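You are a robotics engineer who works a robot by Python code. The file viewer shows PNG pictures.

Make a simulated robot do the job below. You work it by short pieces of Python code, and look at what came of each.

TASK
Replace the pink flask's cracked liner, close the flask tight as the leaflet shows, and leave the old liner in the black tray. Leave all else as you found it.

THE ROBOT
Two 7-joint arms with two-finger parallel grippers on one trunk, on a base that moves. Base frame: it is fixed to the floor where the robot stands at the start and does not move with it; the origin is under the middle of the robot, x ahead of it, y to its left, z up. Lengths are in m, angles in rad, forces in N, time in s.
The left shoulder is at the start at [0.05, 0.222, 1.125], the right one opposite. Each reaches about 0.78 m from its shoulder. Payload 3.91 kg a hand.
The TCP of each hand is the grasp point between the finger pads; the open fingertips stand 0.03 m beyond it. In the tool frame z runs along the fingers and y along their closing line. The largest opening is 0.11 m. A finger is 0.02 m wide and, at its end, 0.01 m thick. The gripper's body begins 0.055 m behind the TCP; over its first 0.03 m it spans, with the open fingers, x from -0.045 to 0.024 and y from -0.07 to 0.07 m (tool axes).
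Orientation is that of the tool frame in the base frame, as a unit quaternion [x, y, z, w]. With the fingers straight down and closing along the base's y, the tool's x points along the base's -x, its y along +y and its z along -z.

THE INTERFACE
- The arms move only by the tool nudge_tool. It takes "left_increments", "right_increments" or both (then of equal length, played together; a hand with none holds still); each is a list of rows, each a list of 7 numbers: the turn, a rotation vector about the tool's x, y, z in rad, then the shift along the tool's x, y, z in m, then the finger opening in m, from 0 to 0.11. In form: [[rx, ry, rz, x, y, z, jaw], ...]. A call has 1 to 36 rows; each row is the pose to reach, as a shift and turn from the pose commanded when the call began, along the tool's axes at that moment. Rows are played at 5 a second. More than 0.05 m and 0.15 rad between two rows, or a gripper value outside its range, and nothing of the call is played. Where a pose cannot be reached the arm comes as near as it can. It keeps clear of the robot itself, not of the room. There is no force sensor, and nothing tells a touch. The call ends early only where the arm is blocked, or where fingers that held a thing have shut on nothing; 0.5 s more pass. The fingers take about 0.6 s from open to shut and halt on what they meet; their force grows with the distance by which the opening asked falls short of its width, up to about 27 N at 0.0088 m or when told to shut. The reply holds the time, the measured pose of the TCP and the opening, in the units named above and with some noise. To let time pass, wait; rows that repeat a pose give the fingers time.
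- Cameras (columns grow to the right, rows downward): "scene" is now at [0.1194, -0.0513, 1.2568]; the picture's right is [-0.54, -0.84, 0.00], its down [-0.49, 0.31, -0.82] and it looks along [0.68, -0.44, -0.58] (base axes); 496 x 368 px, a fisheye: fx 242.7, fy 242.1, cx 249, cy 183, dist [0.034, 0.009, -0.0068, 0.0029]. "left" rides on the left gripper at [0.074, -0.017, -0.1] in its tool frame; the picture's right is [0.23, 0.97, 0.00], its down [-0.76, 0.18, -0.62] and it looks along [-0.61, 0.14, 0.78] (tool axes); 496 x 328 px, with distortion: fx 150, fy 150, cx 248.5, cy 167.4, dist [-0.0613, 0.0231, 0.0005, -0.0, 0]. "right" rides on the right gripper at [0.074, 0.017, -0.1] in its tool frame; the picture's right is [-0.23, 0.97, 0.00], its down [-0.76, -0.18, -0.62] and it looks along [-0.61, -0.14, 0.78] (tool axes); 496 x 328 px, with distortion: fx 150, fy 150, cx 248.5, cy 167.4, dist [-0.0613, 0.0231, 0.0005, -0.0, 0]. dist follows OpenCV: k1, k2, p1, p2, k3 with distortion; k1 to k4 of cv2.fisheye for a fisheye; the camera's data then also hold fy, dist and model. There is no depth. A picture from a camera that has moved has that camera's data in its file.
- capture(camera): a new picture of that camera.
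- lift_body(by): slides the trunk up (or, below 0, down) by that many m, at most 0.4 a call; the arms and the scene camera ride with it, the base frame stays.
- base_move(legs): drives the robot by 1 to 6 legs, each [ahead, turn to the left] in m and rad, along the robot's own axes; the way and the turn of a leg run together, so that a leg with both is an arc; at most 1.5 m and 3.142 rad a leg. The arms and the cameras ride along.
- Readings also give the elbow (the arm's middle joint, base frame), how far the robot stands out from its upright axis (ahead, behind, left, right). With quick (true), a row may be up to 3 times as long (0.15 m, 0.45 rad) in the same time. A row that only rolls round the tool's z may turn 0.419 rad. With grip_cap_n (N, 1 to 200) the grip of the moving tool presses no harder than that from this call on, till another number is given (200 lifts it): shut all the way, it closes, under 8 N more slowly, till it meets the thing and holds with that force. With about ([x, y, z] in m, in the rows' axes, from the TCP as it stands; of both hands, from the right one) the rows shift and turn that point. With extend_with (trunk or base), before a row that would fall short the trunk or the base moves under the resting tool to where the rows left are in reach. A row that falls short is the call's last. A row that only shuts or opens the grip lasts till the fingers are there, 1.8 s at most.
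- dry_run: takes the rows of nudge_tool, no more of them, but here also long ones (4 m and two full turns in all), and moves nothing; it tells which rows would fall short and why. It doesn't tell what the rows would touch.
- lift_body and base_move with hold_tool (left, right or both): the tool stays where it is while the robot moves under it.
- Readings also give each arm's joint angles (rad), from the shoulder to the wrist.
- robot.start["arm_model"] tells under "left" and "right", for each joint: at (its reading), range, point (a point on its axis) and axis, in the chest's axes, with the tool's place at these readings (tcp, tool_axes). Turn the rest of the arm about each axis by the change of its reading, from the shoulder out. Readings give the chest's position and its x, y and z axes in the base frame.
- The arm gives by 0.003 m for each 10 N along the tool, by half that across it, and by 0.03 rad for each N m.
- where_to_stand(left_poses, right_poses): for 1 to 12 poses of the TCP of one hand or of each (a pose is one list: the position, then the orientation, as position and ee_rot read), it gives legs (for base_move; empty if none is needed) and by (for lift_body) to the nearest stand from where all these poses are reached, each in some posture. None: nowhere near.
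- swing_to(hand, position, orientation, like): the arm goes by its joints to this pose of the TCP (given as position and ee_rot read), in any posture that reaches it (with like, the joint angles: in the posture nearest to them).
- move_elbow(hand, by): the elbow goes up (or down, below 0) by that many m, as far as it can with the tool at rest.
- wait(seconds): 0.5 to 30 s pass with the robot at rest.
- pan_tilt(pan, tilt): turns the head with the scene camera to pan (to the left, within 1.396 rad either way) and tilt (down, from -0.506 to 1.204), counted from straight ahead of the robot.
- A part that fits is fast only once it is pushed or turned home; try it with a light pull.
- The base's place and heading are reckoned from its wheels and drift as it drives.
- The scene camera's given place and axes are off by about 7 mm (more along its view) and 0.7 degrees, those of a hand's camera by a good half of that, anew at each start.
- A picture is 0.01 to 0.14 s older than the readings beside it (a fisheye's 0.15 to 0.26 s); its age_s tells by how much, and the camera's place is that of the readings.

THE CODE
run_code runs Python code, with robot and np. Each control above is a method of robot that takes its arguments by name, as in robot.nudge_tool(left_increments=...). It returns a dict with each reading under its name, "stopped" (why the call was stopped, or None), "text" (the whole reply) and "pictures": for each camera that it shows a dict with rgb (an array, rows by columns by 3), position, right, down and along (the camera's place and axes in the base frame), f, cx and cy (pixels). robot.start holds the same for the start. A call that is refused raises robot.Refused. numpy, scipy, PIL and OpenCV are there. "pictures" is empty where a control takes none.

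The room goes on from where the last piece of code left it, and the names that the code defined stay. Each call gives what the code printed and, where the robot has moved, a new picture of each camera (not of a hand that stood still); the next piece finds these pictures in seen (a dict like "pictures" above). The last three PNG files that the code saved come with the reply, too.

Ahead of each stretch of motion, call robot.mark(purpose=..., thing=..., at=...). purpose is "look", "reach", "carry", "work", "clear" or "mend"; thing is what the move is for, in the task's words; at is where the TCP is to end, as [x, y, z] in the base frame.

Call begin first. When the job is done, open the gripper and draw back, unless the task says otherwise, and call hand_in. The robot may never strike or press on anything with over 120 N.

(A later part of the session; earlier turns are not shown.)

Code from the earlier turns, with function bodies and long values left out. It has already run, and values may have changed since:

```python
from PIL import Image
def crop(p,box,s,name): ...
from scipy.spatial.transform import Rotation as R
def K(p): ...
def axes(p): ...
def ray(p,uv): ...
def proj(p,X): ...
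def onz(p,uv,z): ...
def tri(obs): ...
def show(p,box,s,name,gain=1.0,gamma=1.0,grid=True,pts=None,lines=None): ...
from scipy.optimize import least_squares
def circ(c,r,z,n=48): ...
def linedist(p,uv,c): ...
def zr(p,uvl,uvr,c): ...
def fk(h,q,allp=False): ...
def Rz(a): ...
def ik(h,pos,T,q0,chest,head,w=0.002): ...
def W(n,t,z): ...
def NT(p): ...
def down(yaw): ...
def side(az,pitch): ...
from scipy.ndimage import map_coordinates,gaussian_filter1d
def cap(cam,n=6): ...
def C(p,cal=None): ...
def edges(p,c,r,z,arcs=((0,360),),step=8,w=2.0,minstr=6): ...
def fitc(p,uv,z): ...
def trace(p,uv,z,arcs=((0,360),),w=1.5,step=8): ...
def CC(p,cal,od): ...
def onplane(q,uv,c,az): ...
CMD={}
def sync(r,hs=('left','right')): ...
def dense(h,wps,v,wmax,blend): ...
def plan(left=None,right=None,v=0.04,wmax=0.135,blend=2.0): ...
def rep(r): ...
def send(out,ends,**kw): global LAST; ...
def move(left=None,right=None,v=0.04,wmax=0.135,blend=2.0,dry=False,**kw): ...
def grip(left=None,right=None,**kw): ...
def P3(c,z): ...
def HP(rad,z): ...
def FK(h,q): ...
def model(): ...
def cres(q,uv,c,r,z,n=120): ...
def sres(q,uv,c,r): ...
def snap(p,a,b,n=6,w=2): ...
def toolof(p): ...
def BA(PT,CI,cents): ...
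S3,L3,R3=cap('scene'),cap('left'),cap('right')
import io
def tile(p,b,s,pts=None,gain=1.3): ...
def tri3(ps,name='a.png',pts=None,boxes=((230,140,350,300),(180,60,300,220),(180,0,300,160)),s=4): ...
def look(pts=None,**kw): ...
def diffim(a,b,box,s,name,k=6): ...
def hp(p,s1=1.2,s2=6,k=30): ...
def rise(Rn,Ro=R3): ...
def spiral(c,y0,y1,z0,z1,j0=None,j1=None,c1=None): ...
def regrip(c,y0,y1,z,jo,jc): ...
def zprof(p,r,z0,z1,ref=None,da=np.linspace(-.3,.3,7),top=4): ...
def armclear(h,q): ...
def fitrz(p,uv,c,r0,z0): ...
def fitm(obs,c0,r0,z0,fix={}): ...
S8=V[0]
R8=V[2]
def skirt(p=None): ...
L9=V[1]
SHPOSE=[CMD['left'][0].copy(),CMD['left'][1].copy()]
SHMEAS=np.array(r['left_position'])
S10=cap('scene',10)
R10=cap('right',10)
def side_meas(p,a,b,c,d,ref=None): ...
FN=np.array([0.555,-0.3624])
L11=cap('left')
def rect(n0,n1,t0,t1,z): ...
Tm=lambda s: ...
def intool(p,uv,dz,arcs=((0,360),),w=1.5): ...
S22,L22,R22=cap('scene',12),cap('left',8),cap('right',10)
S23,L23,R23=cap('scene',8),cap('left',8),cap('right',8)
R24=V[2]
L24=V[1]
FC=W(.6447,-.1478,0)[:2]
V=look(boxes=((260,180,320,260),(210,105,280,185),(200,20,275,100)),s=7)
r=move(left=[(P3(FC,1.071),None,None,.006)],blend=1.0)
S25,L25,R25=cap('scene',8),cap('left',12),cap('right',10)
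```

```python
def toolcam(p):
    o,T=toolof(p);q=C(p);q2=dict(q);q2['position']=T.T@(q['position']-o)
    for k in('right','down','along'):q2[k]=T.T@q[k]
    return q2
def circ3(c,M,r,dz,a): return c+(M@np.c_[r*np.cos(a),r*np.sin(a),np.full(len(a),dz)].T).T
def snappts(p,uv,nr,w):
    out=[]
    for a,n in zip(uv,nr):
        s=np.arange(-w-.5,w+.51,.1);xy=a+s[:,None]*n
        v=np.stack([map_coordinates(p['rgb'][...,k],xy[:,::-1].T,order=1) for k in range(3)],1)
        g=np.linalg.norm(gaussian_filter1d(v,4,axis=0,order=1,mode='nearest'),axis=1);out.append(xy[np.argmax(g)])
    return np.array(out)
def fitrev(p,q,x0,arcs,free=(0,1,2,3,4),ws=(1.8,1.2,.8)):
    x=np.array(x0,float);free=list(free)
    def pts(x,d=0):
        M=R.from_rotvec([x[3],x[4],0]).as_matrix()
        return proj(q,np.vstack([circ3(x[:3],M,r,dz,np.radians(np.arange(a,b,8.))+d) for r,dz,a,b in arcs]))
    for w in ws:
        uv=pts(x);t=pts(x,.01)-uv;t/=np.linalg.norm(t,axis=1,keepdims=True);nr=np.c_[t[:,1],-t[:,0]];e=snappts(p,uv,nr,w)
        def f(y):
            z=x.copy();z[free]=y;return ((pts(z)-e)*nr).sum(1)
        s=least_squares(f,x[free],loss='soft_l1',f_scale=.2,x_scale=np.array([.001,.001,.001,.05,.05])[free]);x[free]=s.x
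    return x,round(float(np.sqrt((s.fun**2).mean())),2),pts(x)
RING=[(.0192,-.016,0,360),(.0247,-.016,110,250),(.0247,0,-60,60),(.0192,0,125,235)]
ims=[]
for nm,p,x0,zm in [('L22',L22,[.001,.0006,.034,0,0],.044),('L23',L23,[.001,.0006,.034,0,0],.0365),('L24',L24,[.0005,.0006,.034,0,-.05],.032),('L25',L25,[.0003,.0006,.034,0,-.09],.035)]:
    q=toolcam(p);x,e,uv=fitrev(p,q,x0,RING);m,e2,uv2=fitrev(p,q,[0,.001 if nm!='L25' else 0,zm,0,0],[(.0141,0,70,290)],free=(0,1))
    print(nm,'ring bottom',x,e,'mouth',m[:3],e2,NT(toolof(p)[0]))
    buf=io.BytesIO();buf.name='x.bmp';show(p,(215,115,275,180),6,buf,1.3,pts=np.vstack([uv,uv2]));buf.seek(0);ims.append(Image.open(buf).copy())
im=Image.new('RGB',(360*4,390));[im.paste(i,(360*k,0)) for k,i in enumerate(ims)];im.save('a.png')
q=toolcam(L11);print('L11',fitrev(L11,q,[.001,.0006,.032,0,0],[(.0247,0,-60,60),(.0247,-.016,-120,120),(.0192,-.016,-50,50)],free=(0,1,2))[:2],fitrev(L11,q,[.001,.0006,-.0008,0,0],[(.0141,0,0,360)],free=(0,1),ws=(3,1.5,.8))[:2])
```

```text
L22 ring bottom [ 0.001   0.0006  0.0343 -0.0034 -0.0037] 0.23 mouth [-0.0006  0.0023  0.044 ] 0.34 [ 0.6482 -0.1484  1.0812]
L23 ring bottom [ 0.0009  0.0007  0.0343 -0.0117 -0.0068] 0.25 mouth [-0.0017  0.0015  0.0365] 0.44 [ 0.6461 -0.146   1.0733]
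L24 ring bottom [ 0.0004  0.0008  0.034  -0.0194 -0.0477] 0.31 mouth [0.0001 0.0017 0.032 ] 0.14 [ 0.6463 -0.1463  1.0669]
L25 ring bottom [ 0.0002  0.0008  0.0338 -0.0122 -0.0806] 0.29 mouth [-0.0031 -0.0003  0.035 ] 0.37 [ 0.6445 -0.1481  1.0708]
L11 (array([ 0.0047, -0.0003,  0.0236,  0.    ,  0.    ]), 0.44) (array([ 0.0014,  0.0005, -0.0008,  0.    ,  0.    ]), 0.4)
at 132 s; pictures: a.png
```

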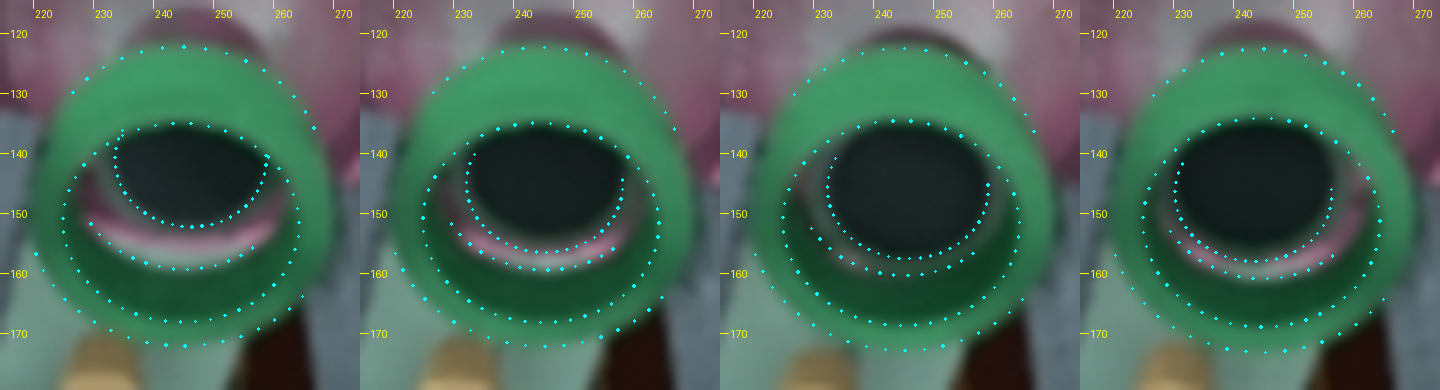

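```python
FC=W(.6456,-.1464,0)[:2]
r=move(left=[(P3(FC,1.0695),None,None,.004)],blend=0.0)
L26,R26=cap('left',12),cap('right',8)
q=toolcam(L26);x,e,uv=fitrev(L26,q,[.0003,.0006,.034,0,-.08],RING)
zm=r['left_position'][2]-1.034
m,e2,uv2=fitrev(L26,q,[0.0003,.0008,zm,0,0],[(.0141,0,70,290)],free=(0,1),ws=(1.2,.8,.6));print(x,m,e2)
print('R seal',side_meas(R26,(199.5,27),(203.5,40),(251.3,14),(252.7,26)),'neck',side_meas(R26,(215.3,49),(220.5,68),(248.5,41),(252,62)))
show(L26,(215,115,275,180),12,'a.png',1.3,pts=np.vstack([uv,uv2]))
```

```text
t 132.8 stopped None chest [ 0.1933 -0.1834  1.2267]
  left [ 0.5546 -0.3607  1.0678] NT [ 0.6452 -0.1461  1.0678] err mm [-0.4  0.3 -1.7] rot [ 0.002 -0.001  0.001] w 0.048 q [ 1.95  0.11 -1.9   1.6  -1.19  1.3  -0.14]
  right [ 0.5263 -0.4537  0.9466] NT [ 0.6509 -0.2431  0.9466] err mm [-1.2  0.6  1.1] rot [ 0.001 -0.     0.002] w 0.0139 q [ 0.38  0.67 -0.63  1.36 -0.7   1.32 -1.79]
[ 0.      0.0008  0.0339 -0.0197 -0.0828] [-0.002   0.0008  0.0338  0.      0.    ] 0.31
R seal (np.float64(-0.0029), np.float64(0.0262)) neck (np.float64(-0.0023), np.float64(0.0181))
at 133 s; pictures: scene, a.png
```

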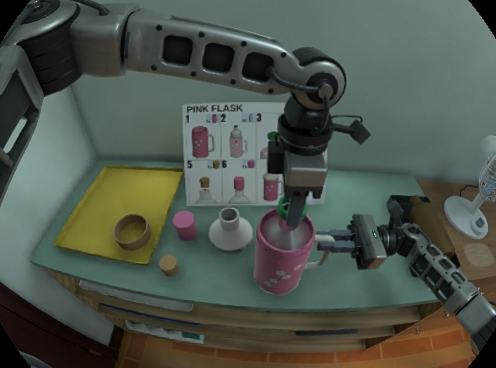

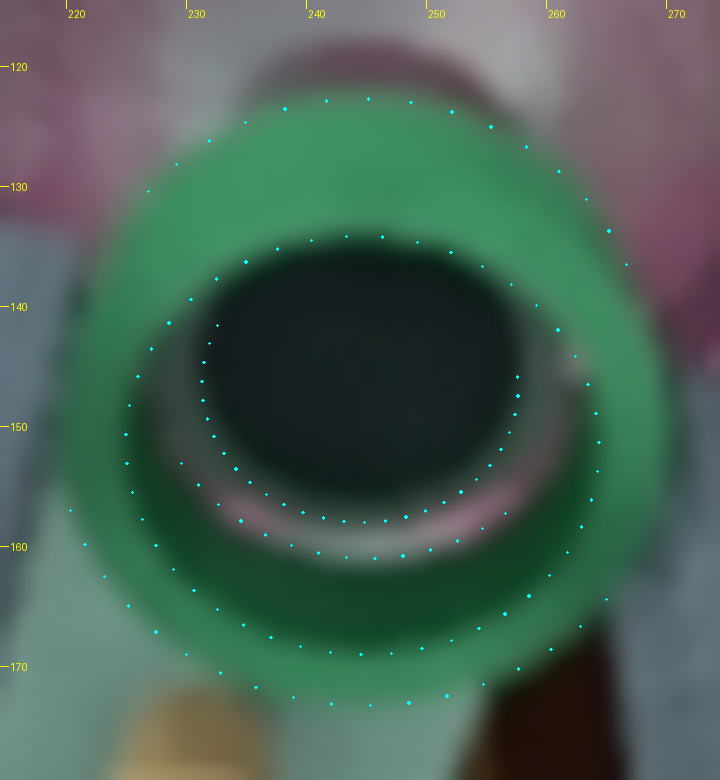

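```python
robot.mark(purpose='work',thing="green seal ring",at=P3(FN,1.037).tolist())
r=move(left=[(P3(FC,1.061),)],v=.004,blend=1.0)
if r['left_position'][2]<1.0635:
    Tl=down(1.6)@R.from_rotvec([0,.06,0]).as_matrix();FC2=FC+W(0,.0015,0)[:2]
    r=move(left=[(P3(FC2,1.043),Tl,None,.008),(P3(FC2,1.032),None,None,.004)],blend=1.0)
V=look(boxes=((260,180,320,260),(210,105,280,185),(200,20,275,100)),s=7);R24=V[2]
print('seal z',zprof(R24,.0235,1.0,1.03),'neck top',zprof(R24,.0175,1.03,1.045),'rim',zprof(R24,.053,.985,.995))
```

```text
t 134.0 stopped None chest [ 0.1932 -0.1834  1.2267]
  left [ 0.5551 -0.3609  1.0606] NT [ 0.6458 -0.1461  1.0606] err mm [ 0.2  0.3 -0.4] rot [ 0.002 -0.001  0.001] w 0.048 q [ 1.94  0.11 -1.91  1.6  -1.2   1.28 -0.14]
  right [ 0.5263 -0.4538  0.9466] NT [ 0.651  -0.2432  0.9466] err mm [-1.2  0.5  1.1] rot [-0.003 -0.001  0.006] w 0.0139 q [ 0.38  0.67 -0.63  1.36 -0.7   1.32 -1.79]
t 135.7 stopped None chest [ 0.1929 -0.1831  1.2268]
  left [ 0.5559 -0.3611  1.0364] NT [ 0.6466 -0.146   1.0364] err mm [ 1.  -1.1  4.4] rot [ 0.001  0.003 -0.002] w 0.048 q [ 1.88  0.14 -1.93  1.64 -1.26  1.19 -0.13]
  right [ 0.5262 -0.4538  0.9465] NT [ 0.6509 -0.2433  0.9465] err mm [-1.3  0.5  1. ] rot [-0.002 -0.002  0.005] w 0.0139 q [ 0.38  0.67 -0.63  1.36 -0.7   1.32 -1.79]
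seal z [(1.003, 12), (1.0197, 16), (1.0232, 6)] neck top [(1.0368, 26)] rim [(0.9912, 18)]
at 136 s; pictures: scene, left, a.png
```

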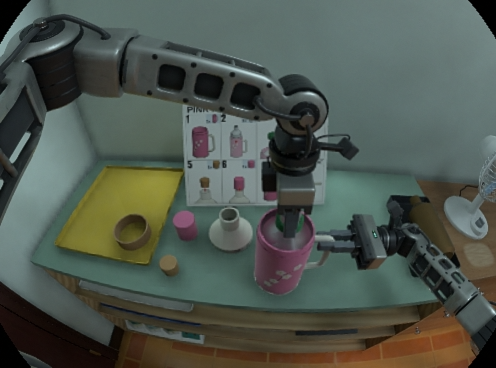

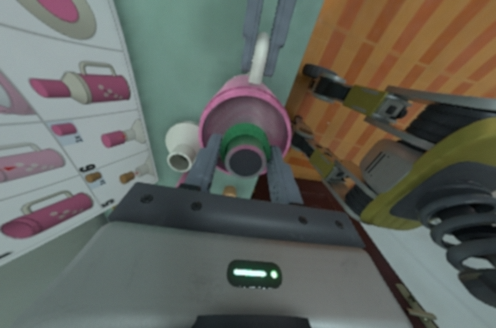

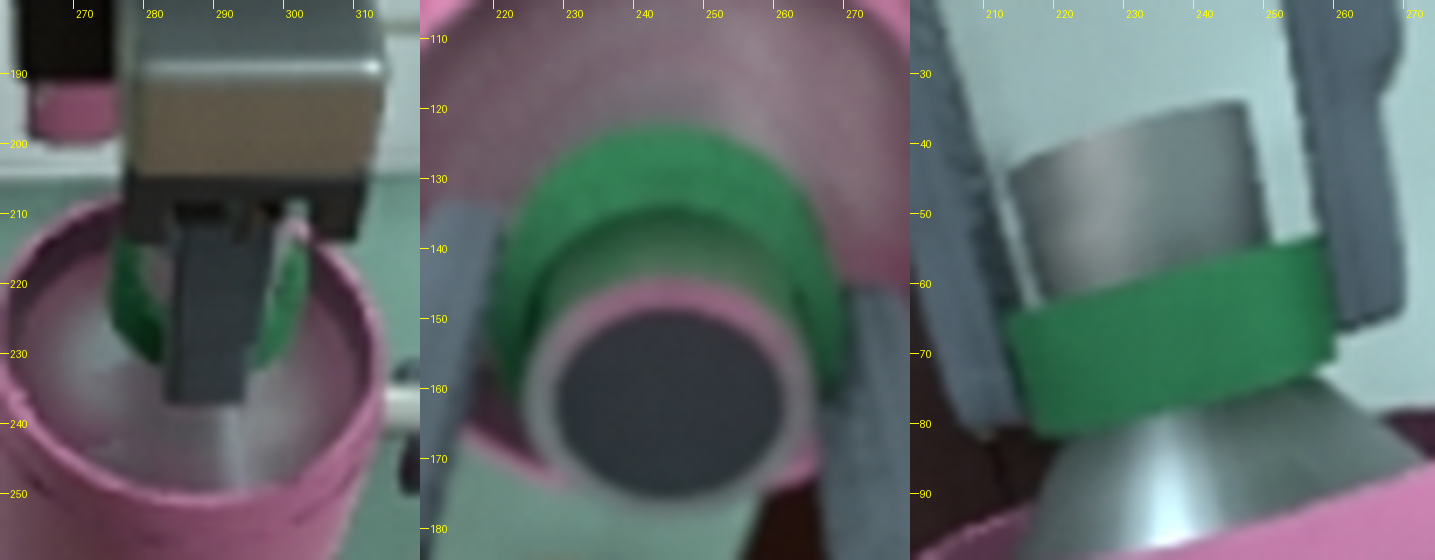

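```python
robot.mark(purpose='clear',thing="green seal ring",at=P3(FN,1.095).tolist())
grip(left=0.072)
robot.mark(purpose='reach',thing="pink flask's shoulder",at=SHMEAS.tolist())
SC=SHPOSE[0][:2]+W(.0007,-.0003,0)[:2]
wp=[(P3(FN,1.09),down(1.62),None,.03),(W(.665,-.125,1.10),down(1.8)),(W(.738,-.038,1.07),down(2.4)),(P3(SC,.97),down(2.95)),(P3(SC,.91),down(3.0),None,.03),(P3(SC,.885),None,None,.014)]
r=move(left=wp)
V=look(boxes=((190,170,330,290),(190,70,300,190),(190,10,300,130)));R27=V[2];S27=V[0];L27=V[1]
print('seal z',zprof(R27,.0235,1.0,1.03),'neck top',zprof(R27,.0175,1.03,1.045),'rim',zprof(R27,.053,.985,.995))
print('neck',side_meas(R27,(215.5,47),(219,59),(248.7,38),(250.7,51)),'seal',side_meas(R27,(214.3,68),(217,79),(258,56),(260,68)))
SHM=[(.0213,-.09,0,360),(.0584,-.0163,-100,100)]
for p in (L9,L27): print(fitrev(p,toolcam(p),[.001,.0005,.087,0,0],SHM,free=(0,1,2),ws=(2.5,1.5,.8))[:2])
```

```text
t 136.5 stopped None chest [ 0.1932 -0.1834  1.2266]
  left [ 0.5568 -0.3599  1.0307] NT [ 0.647  -0.1446  1.0307] err mm [ 1.4  0.3 -1.3] rot [ 0.001  0.003 -0.002] w 0.0721 q [ 1.88  0.14 -1.94  1.64 -1.26  1.18 -0.13]
  right [ 0.5262 -0.4538  0.9466] NT [ 0.6509 -0.2433  0.9466] err mm [-1.3  0.5  1.1] rot [ 0.001 -0.002  0.004] w 0.0139 q [ 0.38  0.67 -0.63  1.36 -0.7   1.32 -1.79]
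t 140.4 stopped None chest [ 0.1943 -0.1836  1.2247]
  left [ 0.7016 -0.2819  0.8855] NT [ 0.7558 -0.0212  0.8855] err mm [ 0.1 -0.9  0.5] rot [0.001 0.006 0.003] w 0.0721 q [ 1.61  0.24 -2.19  1.24 -1.3   1.01  0.79]
  right [ 0.5263 -0.4538  0.9466] NT [ 0.651  -0.2432  0.9466] err mm [-1.2  0.5  1.1] rot [ 0.001 -0.     0.006] w 0.0139 q [ 0.38  0.67 -0.63  1.36 -0.7   1.32 -1.79]
seal z [(1.0026, 12), (1.0201, 15), (1.0234, 7)] neck top [(1.0367, 34)] rim [(0.9911, 18)]
neck (np.float64(-0.0022), np.float64(0.0182)) seal (np.float64(-0.0028), np.float64(0.0249))
(array([-0.0003,  0.0002,  0.0844,  0.    ,  0.    ]), 0.53)
(array([-0.0017,  0.001 ,  0.0881,  0.    ,  0.    ]), 0.55)
at 140 s; pictures: scene, left, a.png
```

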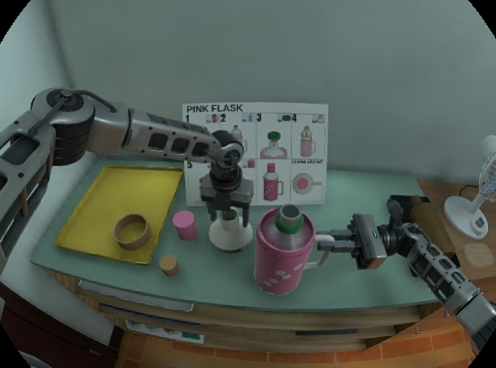

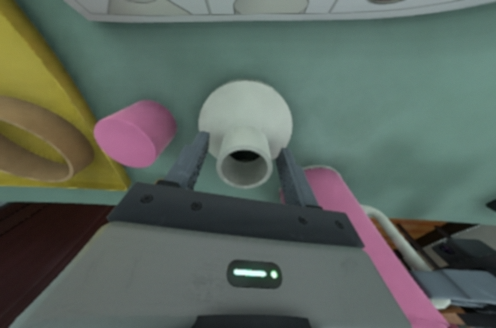

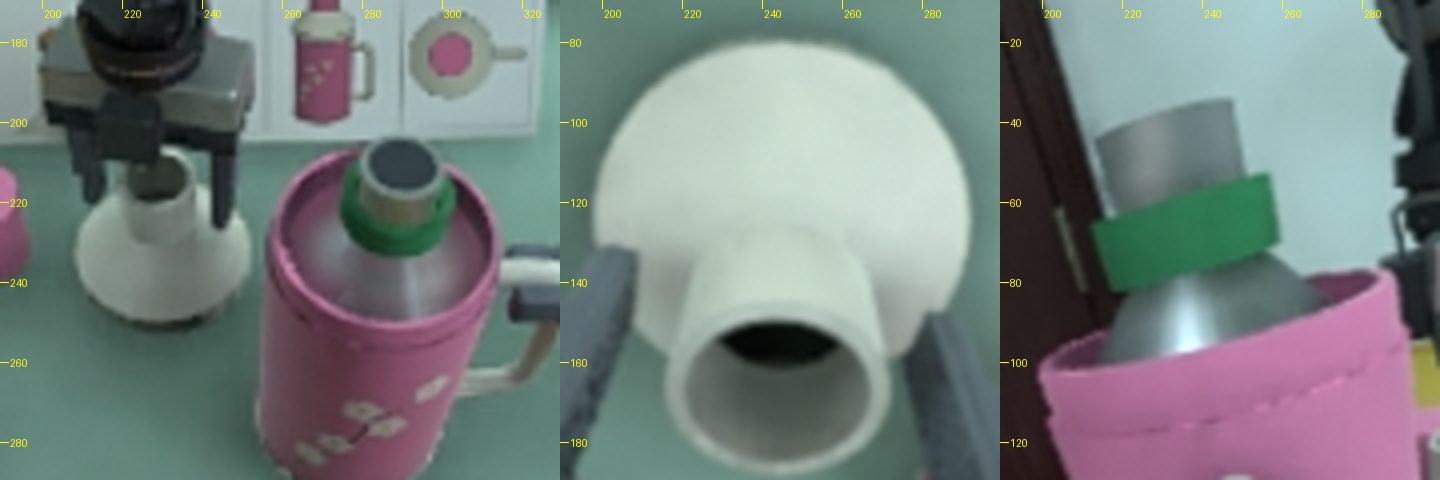

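```python
R27=cap('right',16);S27=cap('scene',16)
tri3((R10,R27),boxes=((205,28,268,92),)*2,s=11)
tri3((S10,S27),'b.png',boxes=((268,196,310,240),)*2,s=16)
for p in (R10,R24,R27):
    print('neck',side_meas(p,(215.3,47),(218.5,58),(248.5,38),(250.3,50)),'seal',side_meas(p,(214,68),(216.7,79),(257.7,56),(259.5,68)),
      'top',snap(p,(216,64.5),(256,53.5),30,1.5).mean(0),'bot L',snap(p,(218.3,82.5),(221,82.5),5,1.5).mean(0),'bot R',snap(p,(257,72),(259,71.3),5,1.5).mean(0),'neck top',snap(p,(220,42),(245,34.5),20,2.5).mean(0))
for p in (S10,S27):
    e=trace(p,[(281.2,210),(289,203.7),(298,211),(290.5,217.3)],1.0365,w=1.2);c,_=fitc(p,e,1.0365)
    print(NT(P3(c,0)),side_meas(p,(274.7,217),(274.3,222),(303.7,218),(302.7,224),ref=p),side_meas(p,(281.3,209),(281.2,211),(298,210),(297.8,212),ref=p))
```

```text
neck (np.float64(-0.0016), np.float64(0.018)) seal (np.float64(-0.0018), np.float64(0.0248)) top [235.8259  58.3668] bot L [219.65  82.48] bot R [258.185   72.1786] neck top [232.3506  37.7519]
neck (np.float64(-0.0021), np.float64(0.0182)) seal (np.float64(-0.0022), np.float64(0.026)) top [235.8595  58.489 ] bot L [219.65  81.92] bot R [258.1189  71.9898] neck top [232.0977  36.909 ]
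neck (np.float64(-0.0022), np.float64(0.0182)) seal (np.float64(-0.0028), np.float64(0.0248)) top [235.7764  58.1869] bot L [219.65  82.4 ] bot R [257.7688  70.9893] neck top [232.1264  37.0048]
[ 0.647  -0.1468  0.    ] (np.float64(0.0018), np.float64(0.0249)) (np.float64(0.002), np.float64(0.0155))
[ 0.6465 -0.1481  0.    ] (np.float64(0.0025), np.float64(0.0246)) (np.float64(0.0012), np.float64(0.0141))
at 140 s; pictures: a.png, b.png
```

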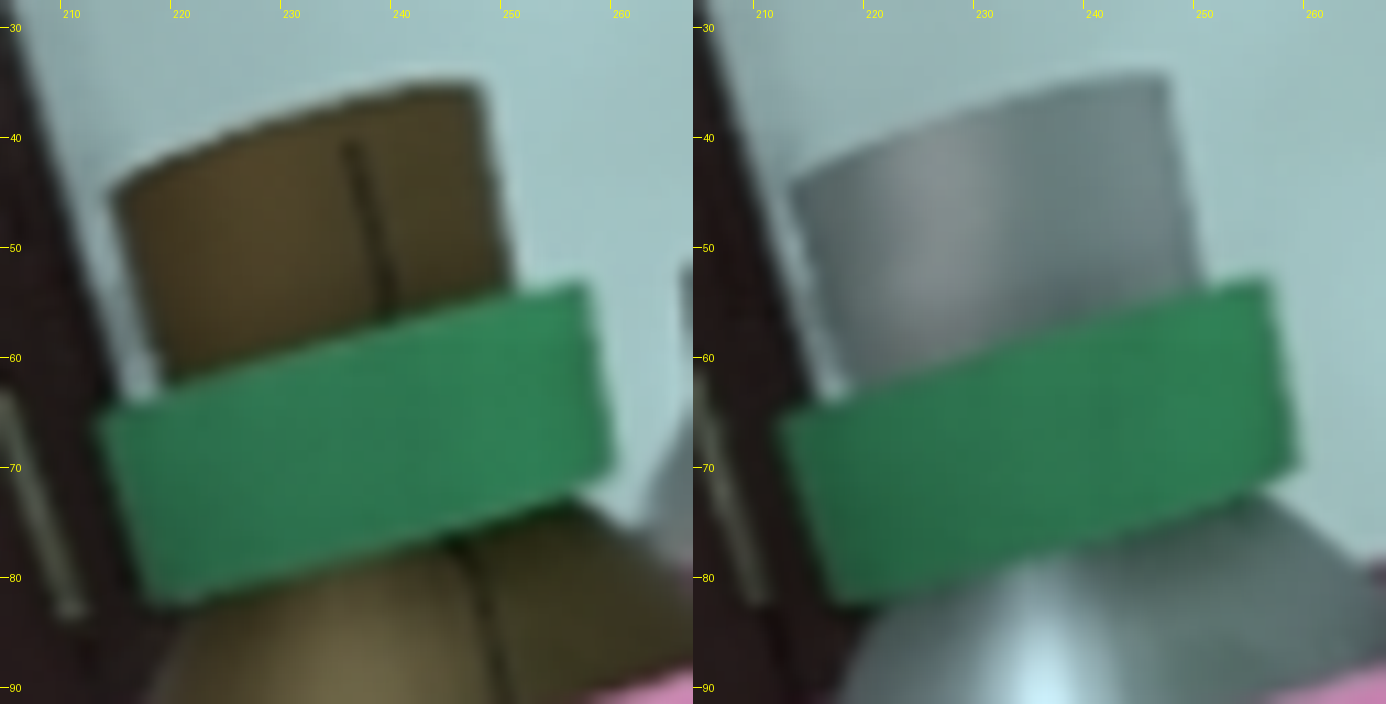

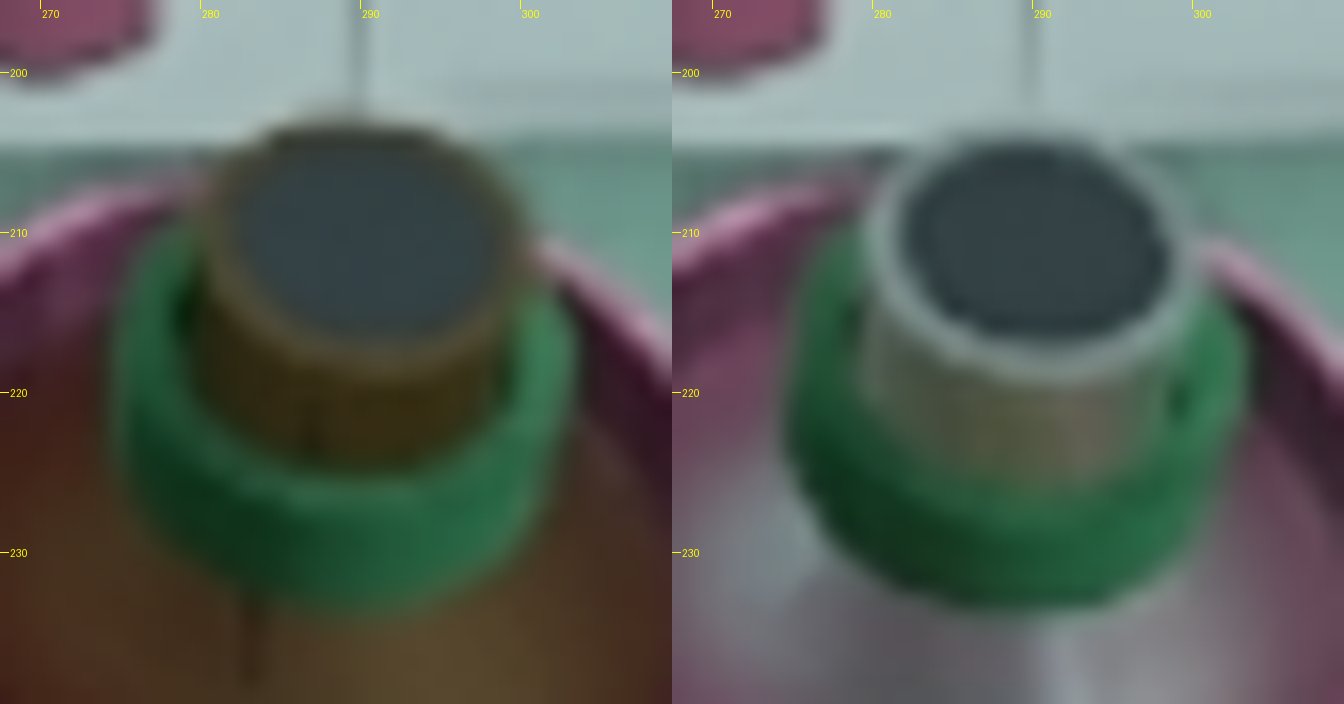

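```python
SC2=SC+(down(3.0)@[-.0012,.0004,0])[:2]
r=move(left=[(P3(SC2,.8835),None,.06)],blend=0.0)
r=grip(left=0.03)
robot.mark(purpose='carry',thing="pink flask's shoulder",at=P3(FN,1.07).tolist())
FC=W(.6455,-.1472,0)[:2]
wp=[(P3(SC2,.93),down(3.05)),(W(.752,-.022,1.08),down(3.7)),(W(.71,-.065,1.155),down(4.15)),(P3(FC,1.155),down(4.55)),(P3(FC,1.12),down(4.72),None,.025),(P3(FC,1.085),None,None,.014)]
pa=move(left=wp,dry=True)
r=move(left=wp)
S28,L28,R28=cap('scene',10),cap('left',8),cap('right',10)
tri3((S28,L28,R28),boxes=((245,180,330,280),(190,60,300,190),(180,20,300,130)),s=4.6)
print(zprof(R28,.0584,.985,1.02))
print(fitrev(L28,toolcam(L28),[.001,.0005,.087,0,0],SHM,free=(0,1,2),ws=(2.5,1.5,.8))[:2])
```

```text
t 141.2 stopped None chest [ 0.1943 -0.1836  1.2247]
  left [ 0.7007 -0.2824  0.8849] NT [ 0.7551 -0.022   0.8849] err mm [ 0.7 -1.5  1.4] rot [0.001 0.006 0.003] w 0.0601 q [ 1.6   0.24 -2.19  1.24 -1.31  1.01  0.8 ]
  right [ 0.5263 -0.4538  0.9466] NT [ 0.651  -0.2432  0.9466] err mm [-1.2  0.5  1.1] rot [ 0.001 -0.     0.006] w 0.0139 q [ 0.38  0.67 -0.63  1.36 -0.7   1.32 -1.79]
t 141.8 stopped None chest [ 0.1943 -0.1836  1.2247]
  left [ 0.7008 -0.2825  0.885 ] NT [ 0.7553 -0.022   0.885 ] err mm [ 0.8 -1.5  1.5] rot [0.001 0.006 0.003] w 0.0486 q [ 1.6   0.24 -2.19  1.24 -1.31  1.01  0.8 ]
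  right [ 0.5262 -0.4538  0.9466] NT [ 0.6509 -0.2433  0.9466] err mm [-1.3  0.5  1.1] rot [ 0.001 -0.     0.006] w 0.0139 q [ 0.38  0.67 -0.63  1.36 -0.7   1.32 -1.79]
19 rows every row is in reach
t 145.9 stopped None chest [ 0.1953 -0.1832  1.2254]
  left [ 0.5561 -0.3637  1.084 ] NT [ 0.6477 -0.1484  1.084 ] err mm [ 2.2 -1.2 -1. ] rot [-0.002  0.004 -0.003] w 0.0486 q [ 2.23 -0.02 -2.18  1.59 -0.81  1.08  2.79]
  right [ 0.5263 -0.4538  0.9466] NT [ 0.651  -0.2432  0.9466] err mm [-1.2  0.5  1.1] rot [ 0.001 -0.     0.006] w 0.0139 q [ 0.38  0.67 -0.63  1.36 -0.7   1.32 -1.79]
[(0.9913, 51), (1.0005, 89), (1.0169, 27)]
(array([-0.0003,  0.0005,  0.0864,  0.    ,  0.    ]), 0.58)
at 146 s; pictures: scene, left, a.png
```

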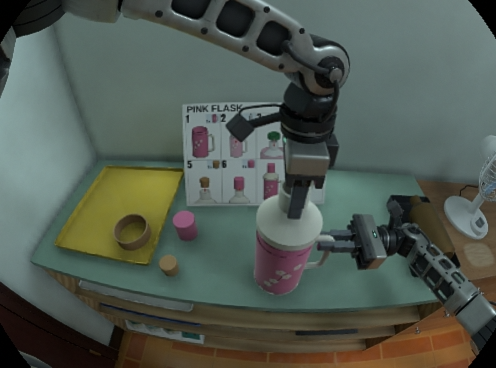

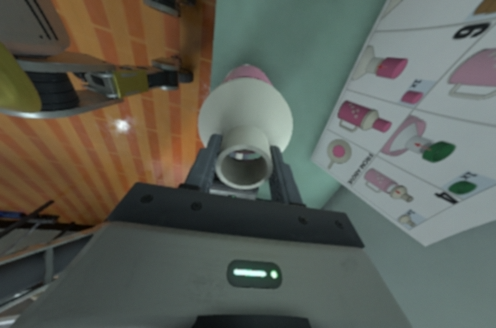

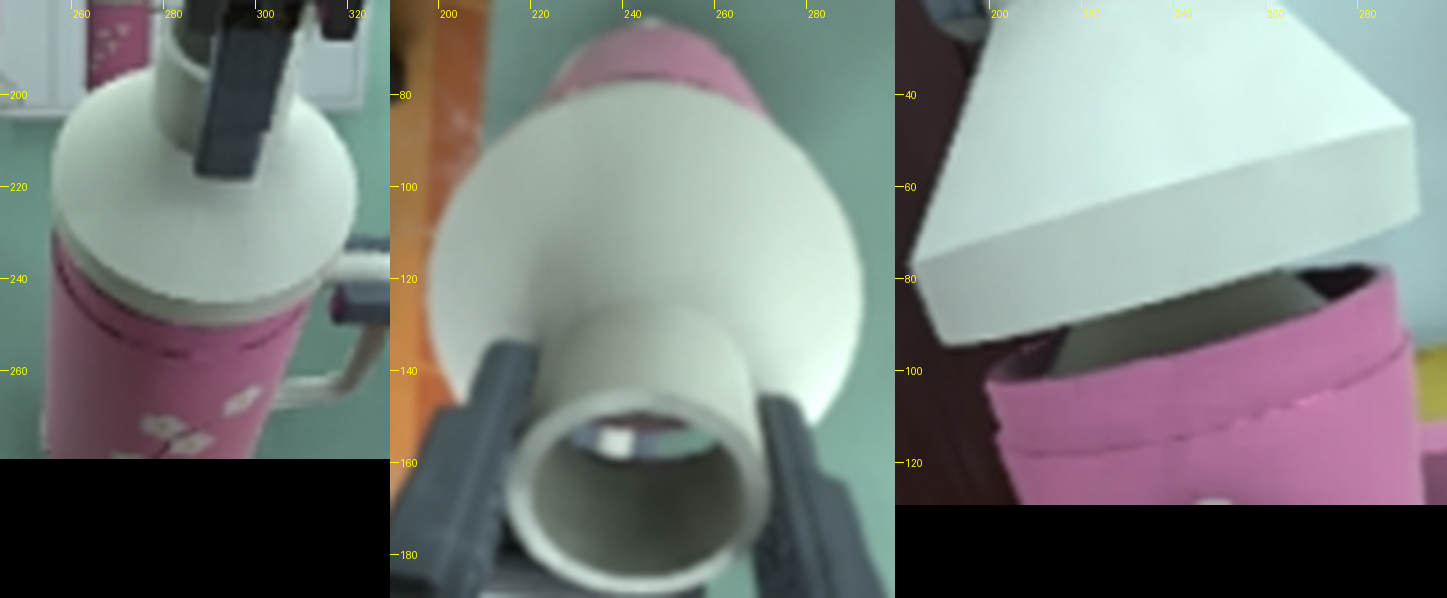

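```python
def sil(p,r,z0,z1,ref=None,c=None,w=2.0):
    """sideways offset (to picture's right) and radius of an upright cylinder near the flask axis"""
    q=C(ref or p);c=FN if c is None else c;off=0;rr=r
    for w_ in (w,1.2):
        v=c-q['position'][:2];D=np.linalg.norm(v);u=v/D;s=np.array([u[1],-u[0]]);out=[]
        for sg in(-1,1):
            t=c+off*s-u*rr*rr/D+sg*s*rr*np.sqrt(1-(rr/D)**2)
            e=snap(p,proj(q,P3(t,z0)),proj(q,P3(t,z1)),10,w_)
            dd=ray(q,e);h=dd[:,:2]/np.linalg.norm(dd[:,:2],axis=1,keepdims=True);out.append(np.median(h[:,0]*v[1]-h[:,1]*v[0]))
        off=(out[0]+out[1])/2;rr=(out[1]-out[0])/2
    return round(off*1e3,1),round(rr*1e3,1)
print('ref R',sil(R8,.0584,.977,.989,R3),sil(R8,.0555,.94,.965,R3),'ref S',sil(S8,.0584,.980,.990),sil(S8,.0555,.89,.935))
print('now R',sil(R28,.0584,1.003,1.015,R3),sil(R28,.0555,.94,.965,R3),sil(R28,.053,.978,.988,R3),'now S',sil(S28,.0584,1.005,1.015),sil(S28,.0555,.89,.935))
```

```text
ref R (np.float64(-0.3), np.float64(58.5)) (np.float64(-0.2), np.float64(55.6)) ref S (np.float64(0.2), np.float64(58.6)) (np.float64(1.5), np.float64(54.6))
now R (np.float64(-0.3), np.float64(58.8)) (np.float64(-0.4), np.float64(55.5)) (np.float64(-0.7), np.float64(52.7)) now S (np.float64(1.3), np.float64(58.1)) (np.float64(0.8), np.float64(54.7))
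at 146 s; pictures: none, as the robot has not moved
```

```python
FC=W(.6462,-.1470,0)[:2]
r=move(left=[(P3(FC,1.077),None,None,.006),(P3(FC,1.0655),None,None,.004)],blend=1.0)
V=look(boxes=((245,180,330,280),(190,60,300,190),(180,20,300,130)),s=4.6)
print(zprof(V[2],.0584,.972,1.02));z=skirt(V[2])
print(sil(V[2],.0584,z+.002,z+.014,R3),sil(V[2],.0555,.94,.965,R3),sil(V[0],.0584,z+.005,z+.015),sil(V[0],.0555,.89,.935))
```

```text
t 147.3 stopped None chest [ 0.1951 -0.183   1.2255]
  left [ 0.5573 -0.3619  1.0672] NT [ 0.6482 -0.1463  1.0672] err mm [2.  0.7 1.7] rot [-0.004  0.001 -0.002] w 0.0486 q [ 2.2  -0.03 -2.21  1.6  -0.83  1.03  2.8 ]
  right [ 0.5263 -0.4538  0.9466] NT [ 0.651  -0.2432  0.9466] err mm [-1.2  0.5  1.1] rot [-0.    -0.001  0.003] w 0.0139 q [ 0.38  0.67 -0.63  1.36 -0.7   1.32 -1.79]
[(0.976, 18), (0.9814, 5), (0.9835, 64), (0.9996, 23)]
(np.float64(-0.4), np.float64(58.5)) (np.float64(-0.3), np.float64(55.5)) (np.float64(0.0), np.float64(58.6)) (np.float64(0.7), np.float64(54.7))
at 147 s; pictures: scene, left, a.png
```

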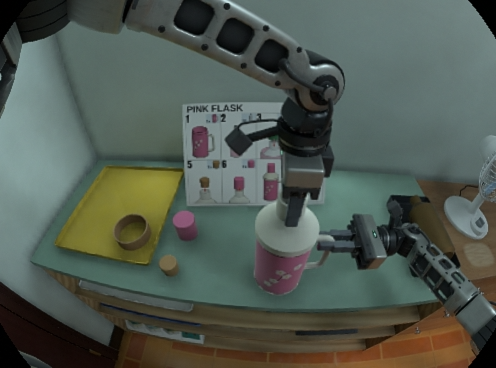

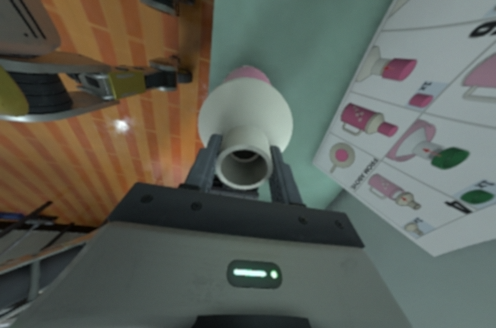

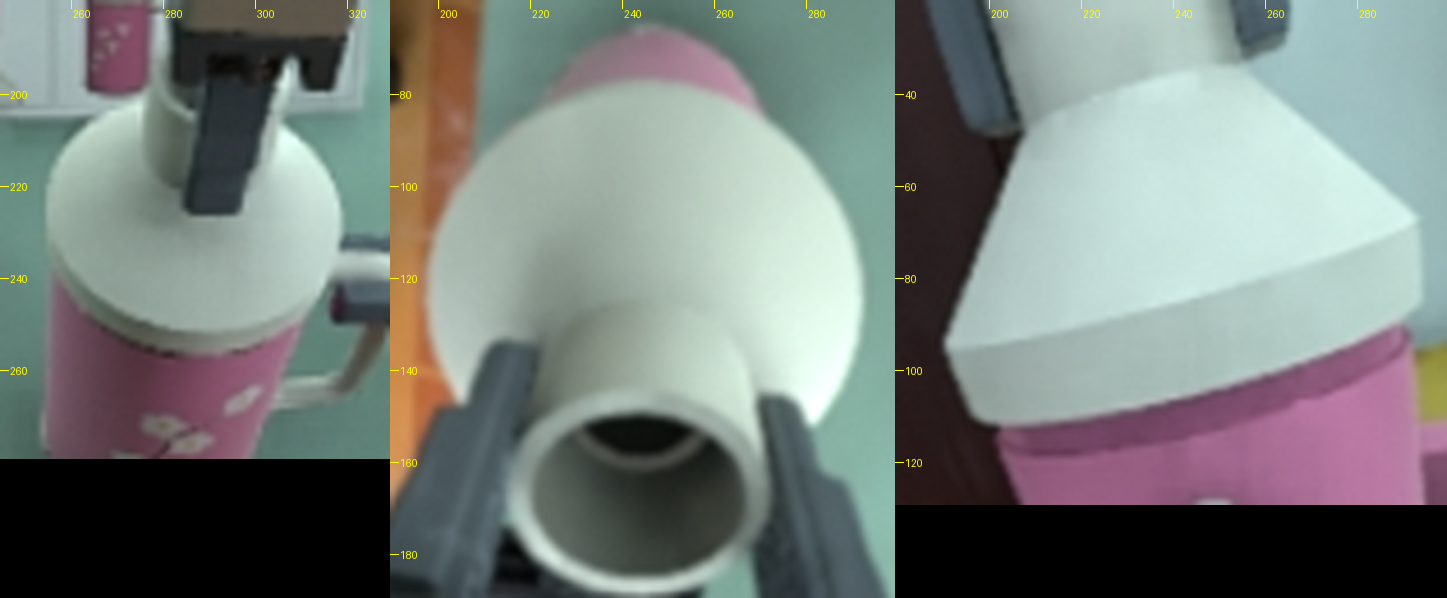

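```python
robot.mark(purpose='work',thing="pink flask's shoulder",at=P3(FN,1.059).tolist())
FC=W(.6467,-.1470,0)[:2]
r=move(left=spiral(FC,4.72,-1.15,1.0645,1.0608),wmax=0.36,blend=1.0)
V=look(boxes=((245,180,330,280),(190,60,300,190),(180,20,300,130)),s=4.6)
print(zprof(V[2],.0584,.972,1.02))
```

```text
t 151.3 stopped None chest [ 0.1951 -0.1831  1.2251]
  left [ 0.5554 -0.3619  1.0614] NT [ 0.6464 -0.1469  1.0614] err mm [-0.3  0.1  0.6] rot [-0.003 -0.001  0.001] w 0.0486 q [ 1.73  0.16 -1.66  1.6  -1.42  1.5  -2.83]
  right [ 0.5262 -0.4537  0.9466] NT [ 0.6508 -0.2432  0.9466] err mm [-1.3  0.6  1.1] rot [-0.003 -0.001  0.002] w 0.0139 q [ 0.37  0.67 -0.63  1.36 -0.7   1.32 -1.79]
[(0.9759, 31), (0.9796, 70), (0.9959, 24)]
at 151 s; pictures: scene, left, a.png
```

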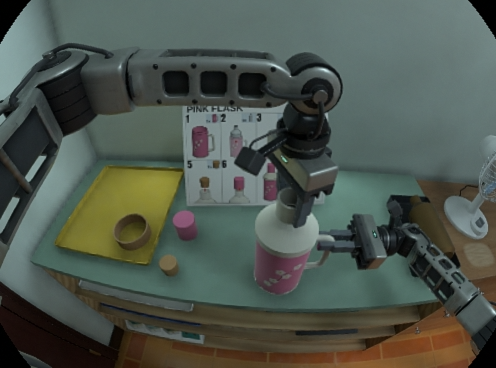

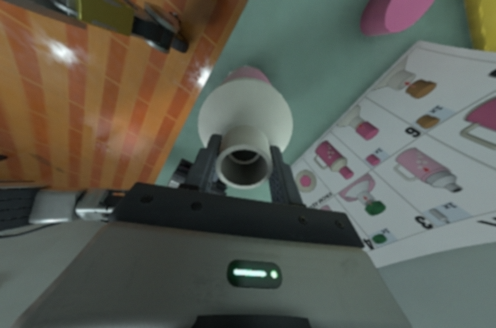

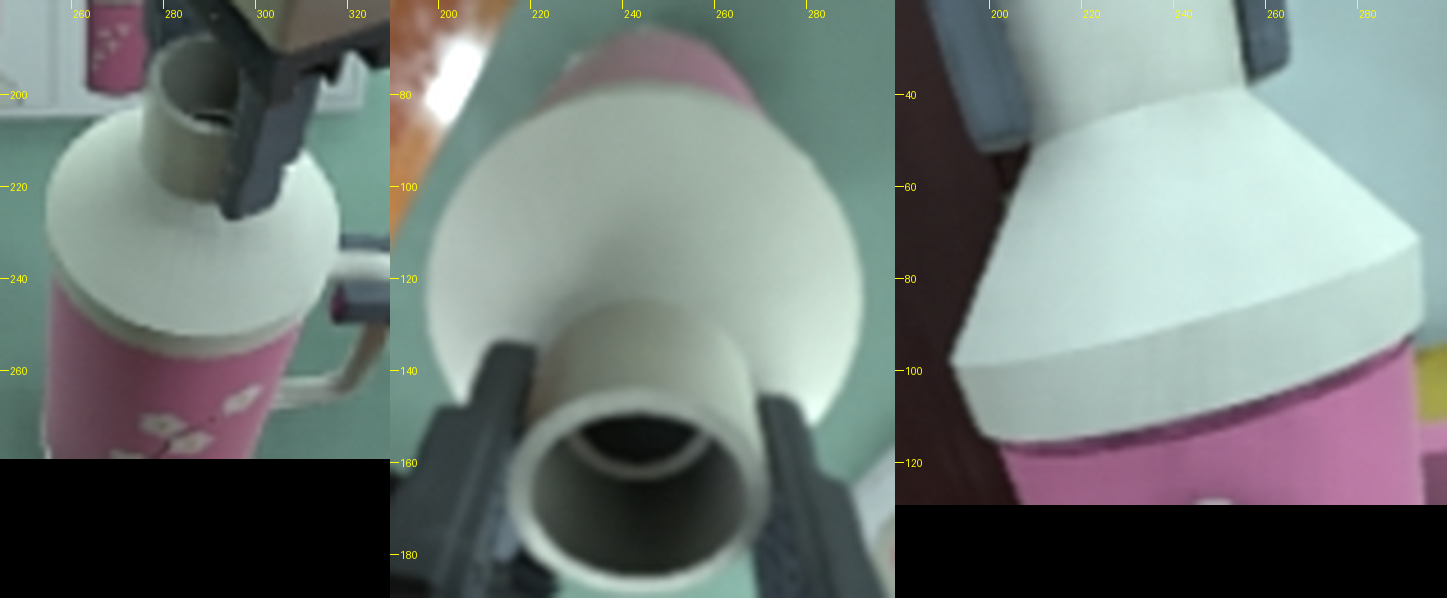

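```python
r=regrip(FC,-1.15,2.85,1.0645,0.066,0.03)
r=move(left=spiral(FC,2.85,-1.15,1.064,1.0612),wmax=0.36,blend=1.0);print(zprof(cap('right'),.0584,.972,1.02))
r=regrip(FC,-1.15,2.6,1.062,0.066,0.03)
r=move(left=spiral(FC,2.6,0.35,1.0615,1.06),wmax=0.33,blend=1.0)
V=look(boxes=((245,180,330,280),(190,60,300,190),(180,20,300,130)),s=4.6)
print(zprof(V[2],.0584,.972,1.02))
```

```text
t 151.9 stopped None chest [ 0.1952 -0.1832  1.225 ]
  left [ 0.5566 -0.3622  1.061 ] NT [ 0.6476 -0.1468  1.061 ] err mm [0.9 0.2 0.2] rot [-0.004 -0.    -0.   ] w 0.0665 q [ 1.72  0.16 -1.66  1.61 -1.42  1.5  -2.83]
  right [ 0.5263 -0.4538  0.9466] NT [ 0.651  -0.2432  0.9466] err mm [-1.2  0.5  1.1] rot [-0.001 -0.001  0.004] w 0.0139 q [ 0.37  0.67 -0.63  1.36 -0.7   1.32 -1.79]
t 154.7 stopped None chest [ 0.1945 -0.1835  1.2247]
  left [ 0.5569 -0.3618  1.0645] NT [ 0.6478 -0.1463  1.0645] err mm [1.1 0.7 0. ] rot [-0.     0.004  0.007] w 0.0665 q [ 1.98  0.09 -1.95  1.6  -1.14  1.25  1.09]
  right [ 0.5263 -0.4538  0.9466] NT [ 0.651  -0.2432  0.9466] err mm [-1.2  0.5  1.1] rot [-0.001 -0.001  0.004] w 0.0139 q [ 0.38  0.67 -0.63  1.36 -0.7   1.32 -1.79]
t 155.3 stopped None chest [ 0.1945 -0.1835  1.2247]
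  left [ 0.5567 -0.3622  1.064 ] NT [ 0.6477 -0.1468  1.064 ] err mm [ 1.   0.2 -0.5] rot [-0.004  0.004  0.   ] w 0.0483 q [ 1.98  0.09 -1.95  1.6  -1.14  1.25  1.08]
  right [ 0.5264 -0.4536  0.9467] NT [ 0.651  -0.243   0.9467] err mm [-1.2  0.7  1.2] rot [-0.001 -0.001  0.004] w 0.0139 q [ 0.38  0.67 -0.63  1.36 -0.7   1.32 -1.79]
t 158.3 stopped None chest [ 0.1949 -0.1826  1.2253]
  left [ 0.5563 -0.3614  1.0619] NT [ 0.6471 -0.1461  1.0619] err mm [0.4 0.9 0.7] rot [-0.002  0.001  0.004] w 0.0483 q [ 1.72  0.16 -1.66  1.6  -1.42  1.5  -2.83]
  right [ 0.5263 -0.4535  0.9466] NT [ 0.6509 -0.2429  0.9466] err mm [-1.3  0.8  1.1] rot [-0.001  0.001 -0.001] w 0.0139 q [ 0.37  0.67 -0.63  1.36 -0.69  1.31 -1.79]
[(0.9753, 29), (0.9773, 72), (0.9933, 26)]
t 158.8 stopped None chest [ 0.1951 -0.1826  1.2253]
  left [ 0.5573 -0.3612  1.0606] NT [ 0.648  -0.1456  1.0606] err mm [ 1.3  1.4 -0.6] rot [0.    0.    0.003] w 0.0663 q [ 1.72  0.16 -1.66  1.61 -1.43  1.5  -2.83]
  right [ 0.5263 -0.4537  0.9466] NT [ 0.6509 -0.2431  0.9466] err mm [-1.2  0.6  1.1] rot [ 0.002 -0.001 -0.001] w 0.0139 q [ 0.37  0.67 -0.63  1.36 -0.7   1.32 -1.79]
t 161.4 stopped None chest [ 0.1954 -0.1832  1.224 ]
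  left [ 0.5571 -0.362   1.0623] NT [ 0.648  -0.1464  1.0623] err mm [1.3 0.6 0.3] rot [0.002 0.004 0.004] w 0.0663 q [ 1.96  0.1  -1.93  1.6  -1.17  1.27  0.84]
  right [ 0.5264 -0.4537  0.9466] NT [ 0.651  -0.2431  0.9466] err mm [-1.1  0.6  1.1] rot [ 0.002 -0.001  0.003] w 0.0139 q [ 0.37  0.67 -0.63  1.36 -0.69  1.32 -1.79]
t 161.9 stopped None chest [ 0.1955 -0.1831  1.2239]
  left [ 0.5561 -0.3638  1.0631] NT [ 0.6477 -0.1485  1.0631] err mm [ 1.  -1.5  1.1] rot [0.002 0.004 0.007] w 0.0481 q [ 1.96  0.1  -1.92  1.59 -1.17  1.27  0.85]
  right [ 0.5264 -0.4537  0.9466] NT [ 0.651  -0.2431  0.9466] err mm [-1.1  0.6  1.1] rot [-0.    -0.001  0.001] w 0.0139 q [ 0.37  0.67 -0.63  1.36 -0.69  1.32 -1.79]
t 163.9 stopped None chest [ 0.1951 -0.183   1.2245]
  left [ 0.5552 -0.3626  1.0613] NT [ 0.6465 -0.1477  1.0613] err mm [-0.2 -0.7  1.3] rot [ 0.001 -0.002  0.002] w 0.0481 q [ 1.79  0.14 -1.74  1.6  -1.35  1.43 -1.35]
  right [ 0.5268 -0.4535  0.9459] NT [ 0.6513 -0.2428  0.9459] err mm [-0.8  1.   0.4] rot [-0.001  0.001 -0.001] w 0.0139 q [ 0.37  0.67 -0.63  1.37 -0.7   1.31 -1.79]
[(0.9735, 5), (0.9757, 47), (0.9918, 26), (1.0191, 6)]
at 164 s; pictures: scene, left, a.png
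```

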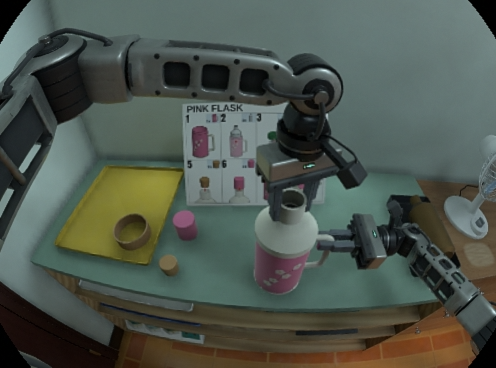

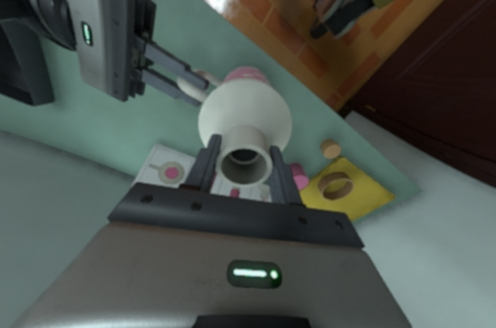

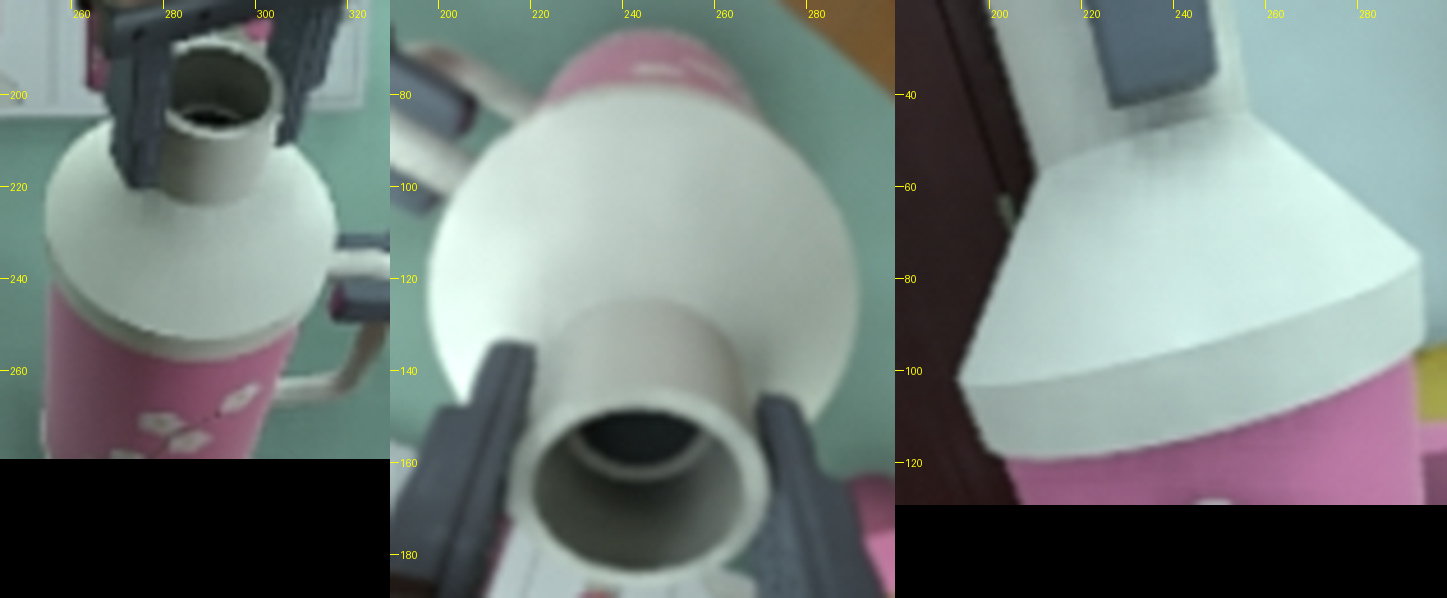

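```python
def yawerr(r): return R.from_matrix(R.from_quat(r['left_ee_rot']).as_matrix()@CMD['left'][1].T).as_rotvec()[2]
yaw=0.35
for d in (0.5,0.2,0.2,0.2):
    yaw-=d;r=move(left=[(P3(FC,1.06),down(yaw))],wmax=0.12,blend=0.0)
    print(round(yaw,2),yawerr(r),zprof(cap('right'),.0584,.972,1.0))
    if yawerr(r)>0.022: break
V=look(boxes=((245,180,330,280),(190,60,300,190),(180,20,300,160)),s=4.6)
```

```text
t 165.2 stopped None chest [ 0.1951 -0.1829  1.2245]
  left [ 0.5578 -0.3622  1.0606] NT [ 0.6488 -0.1464  1.0606] err mm [2.1 0.6 0.6] rot [-0.002 -0.002  0.013] w 0.0479 q [ 1.76  0.15 -1.71  1.6  -1.39  1.46 -1.83]
  right [ 0.5267 -0.4525  0.9463] NT [ 0.6509 -0.2419  0.9463] err mm [-1.3  1.9  0.8] rot [ 0.001  0.001 -0.007] w 0.0139 q [ 0.37  0.67 -0.63  1.37 -0.69  1.31 -1.79]
-0.15 0.013072497753010656 [(0.9733, 5), (0.9754, 48), (0.9915, 28)]
t 165.9 stopped None chest [ 0.1945 -0.1828  1.2245]
  left [ 0.5578 -0.3621  1.0607] NT [ 0.6487 -0.1463  1.0607] err mm [2.  0.7 0.7] rot [ 0.    -0.004  0.023] w 0.0483 q [ 1.76  0.15 -1.71  1.59 -1.38  1.46 -2.02]
  right [ 0.527  -0.4529  0.9462] NT [ 0.6513 -0.2421  0.9462] err mm [-0.8  1.6  0.7] rot [ 0.003  0.007 -0.014] w 0.014 q [ 0.36  0.68 -0.63  1.38 -0.69  1.3  -1.79]
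-0.35 0.02319683147615562 [(0.9754, 45), (0.9915, 28)]
at 166 s; pictures: scene, right, left, a.png
```

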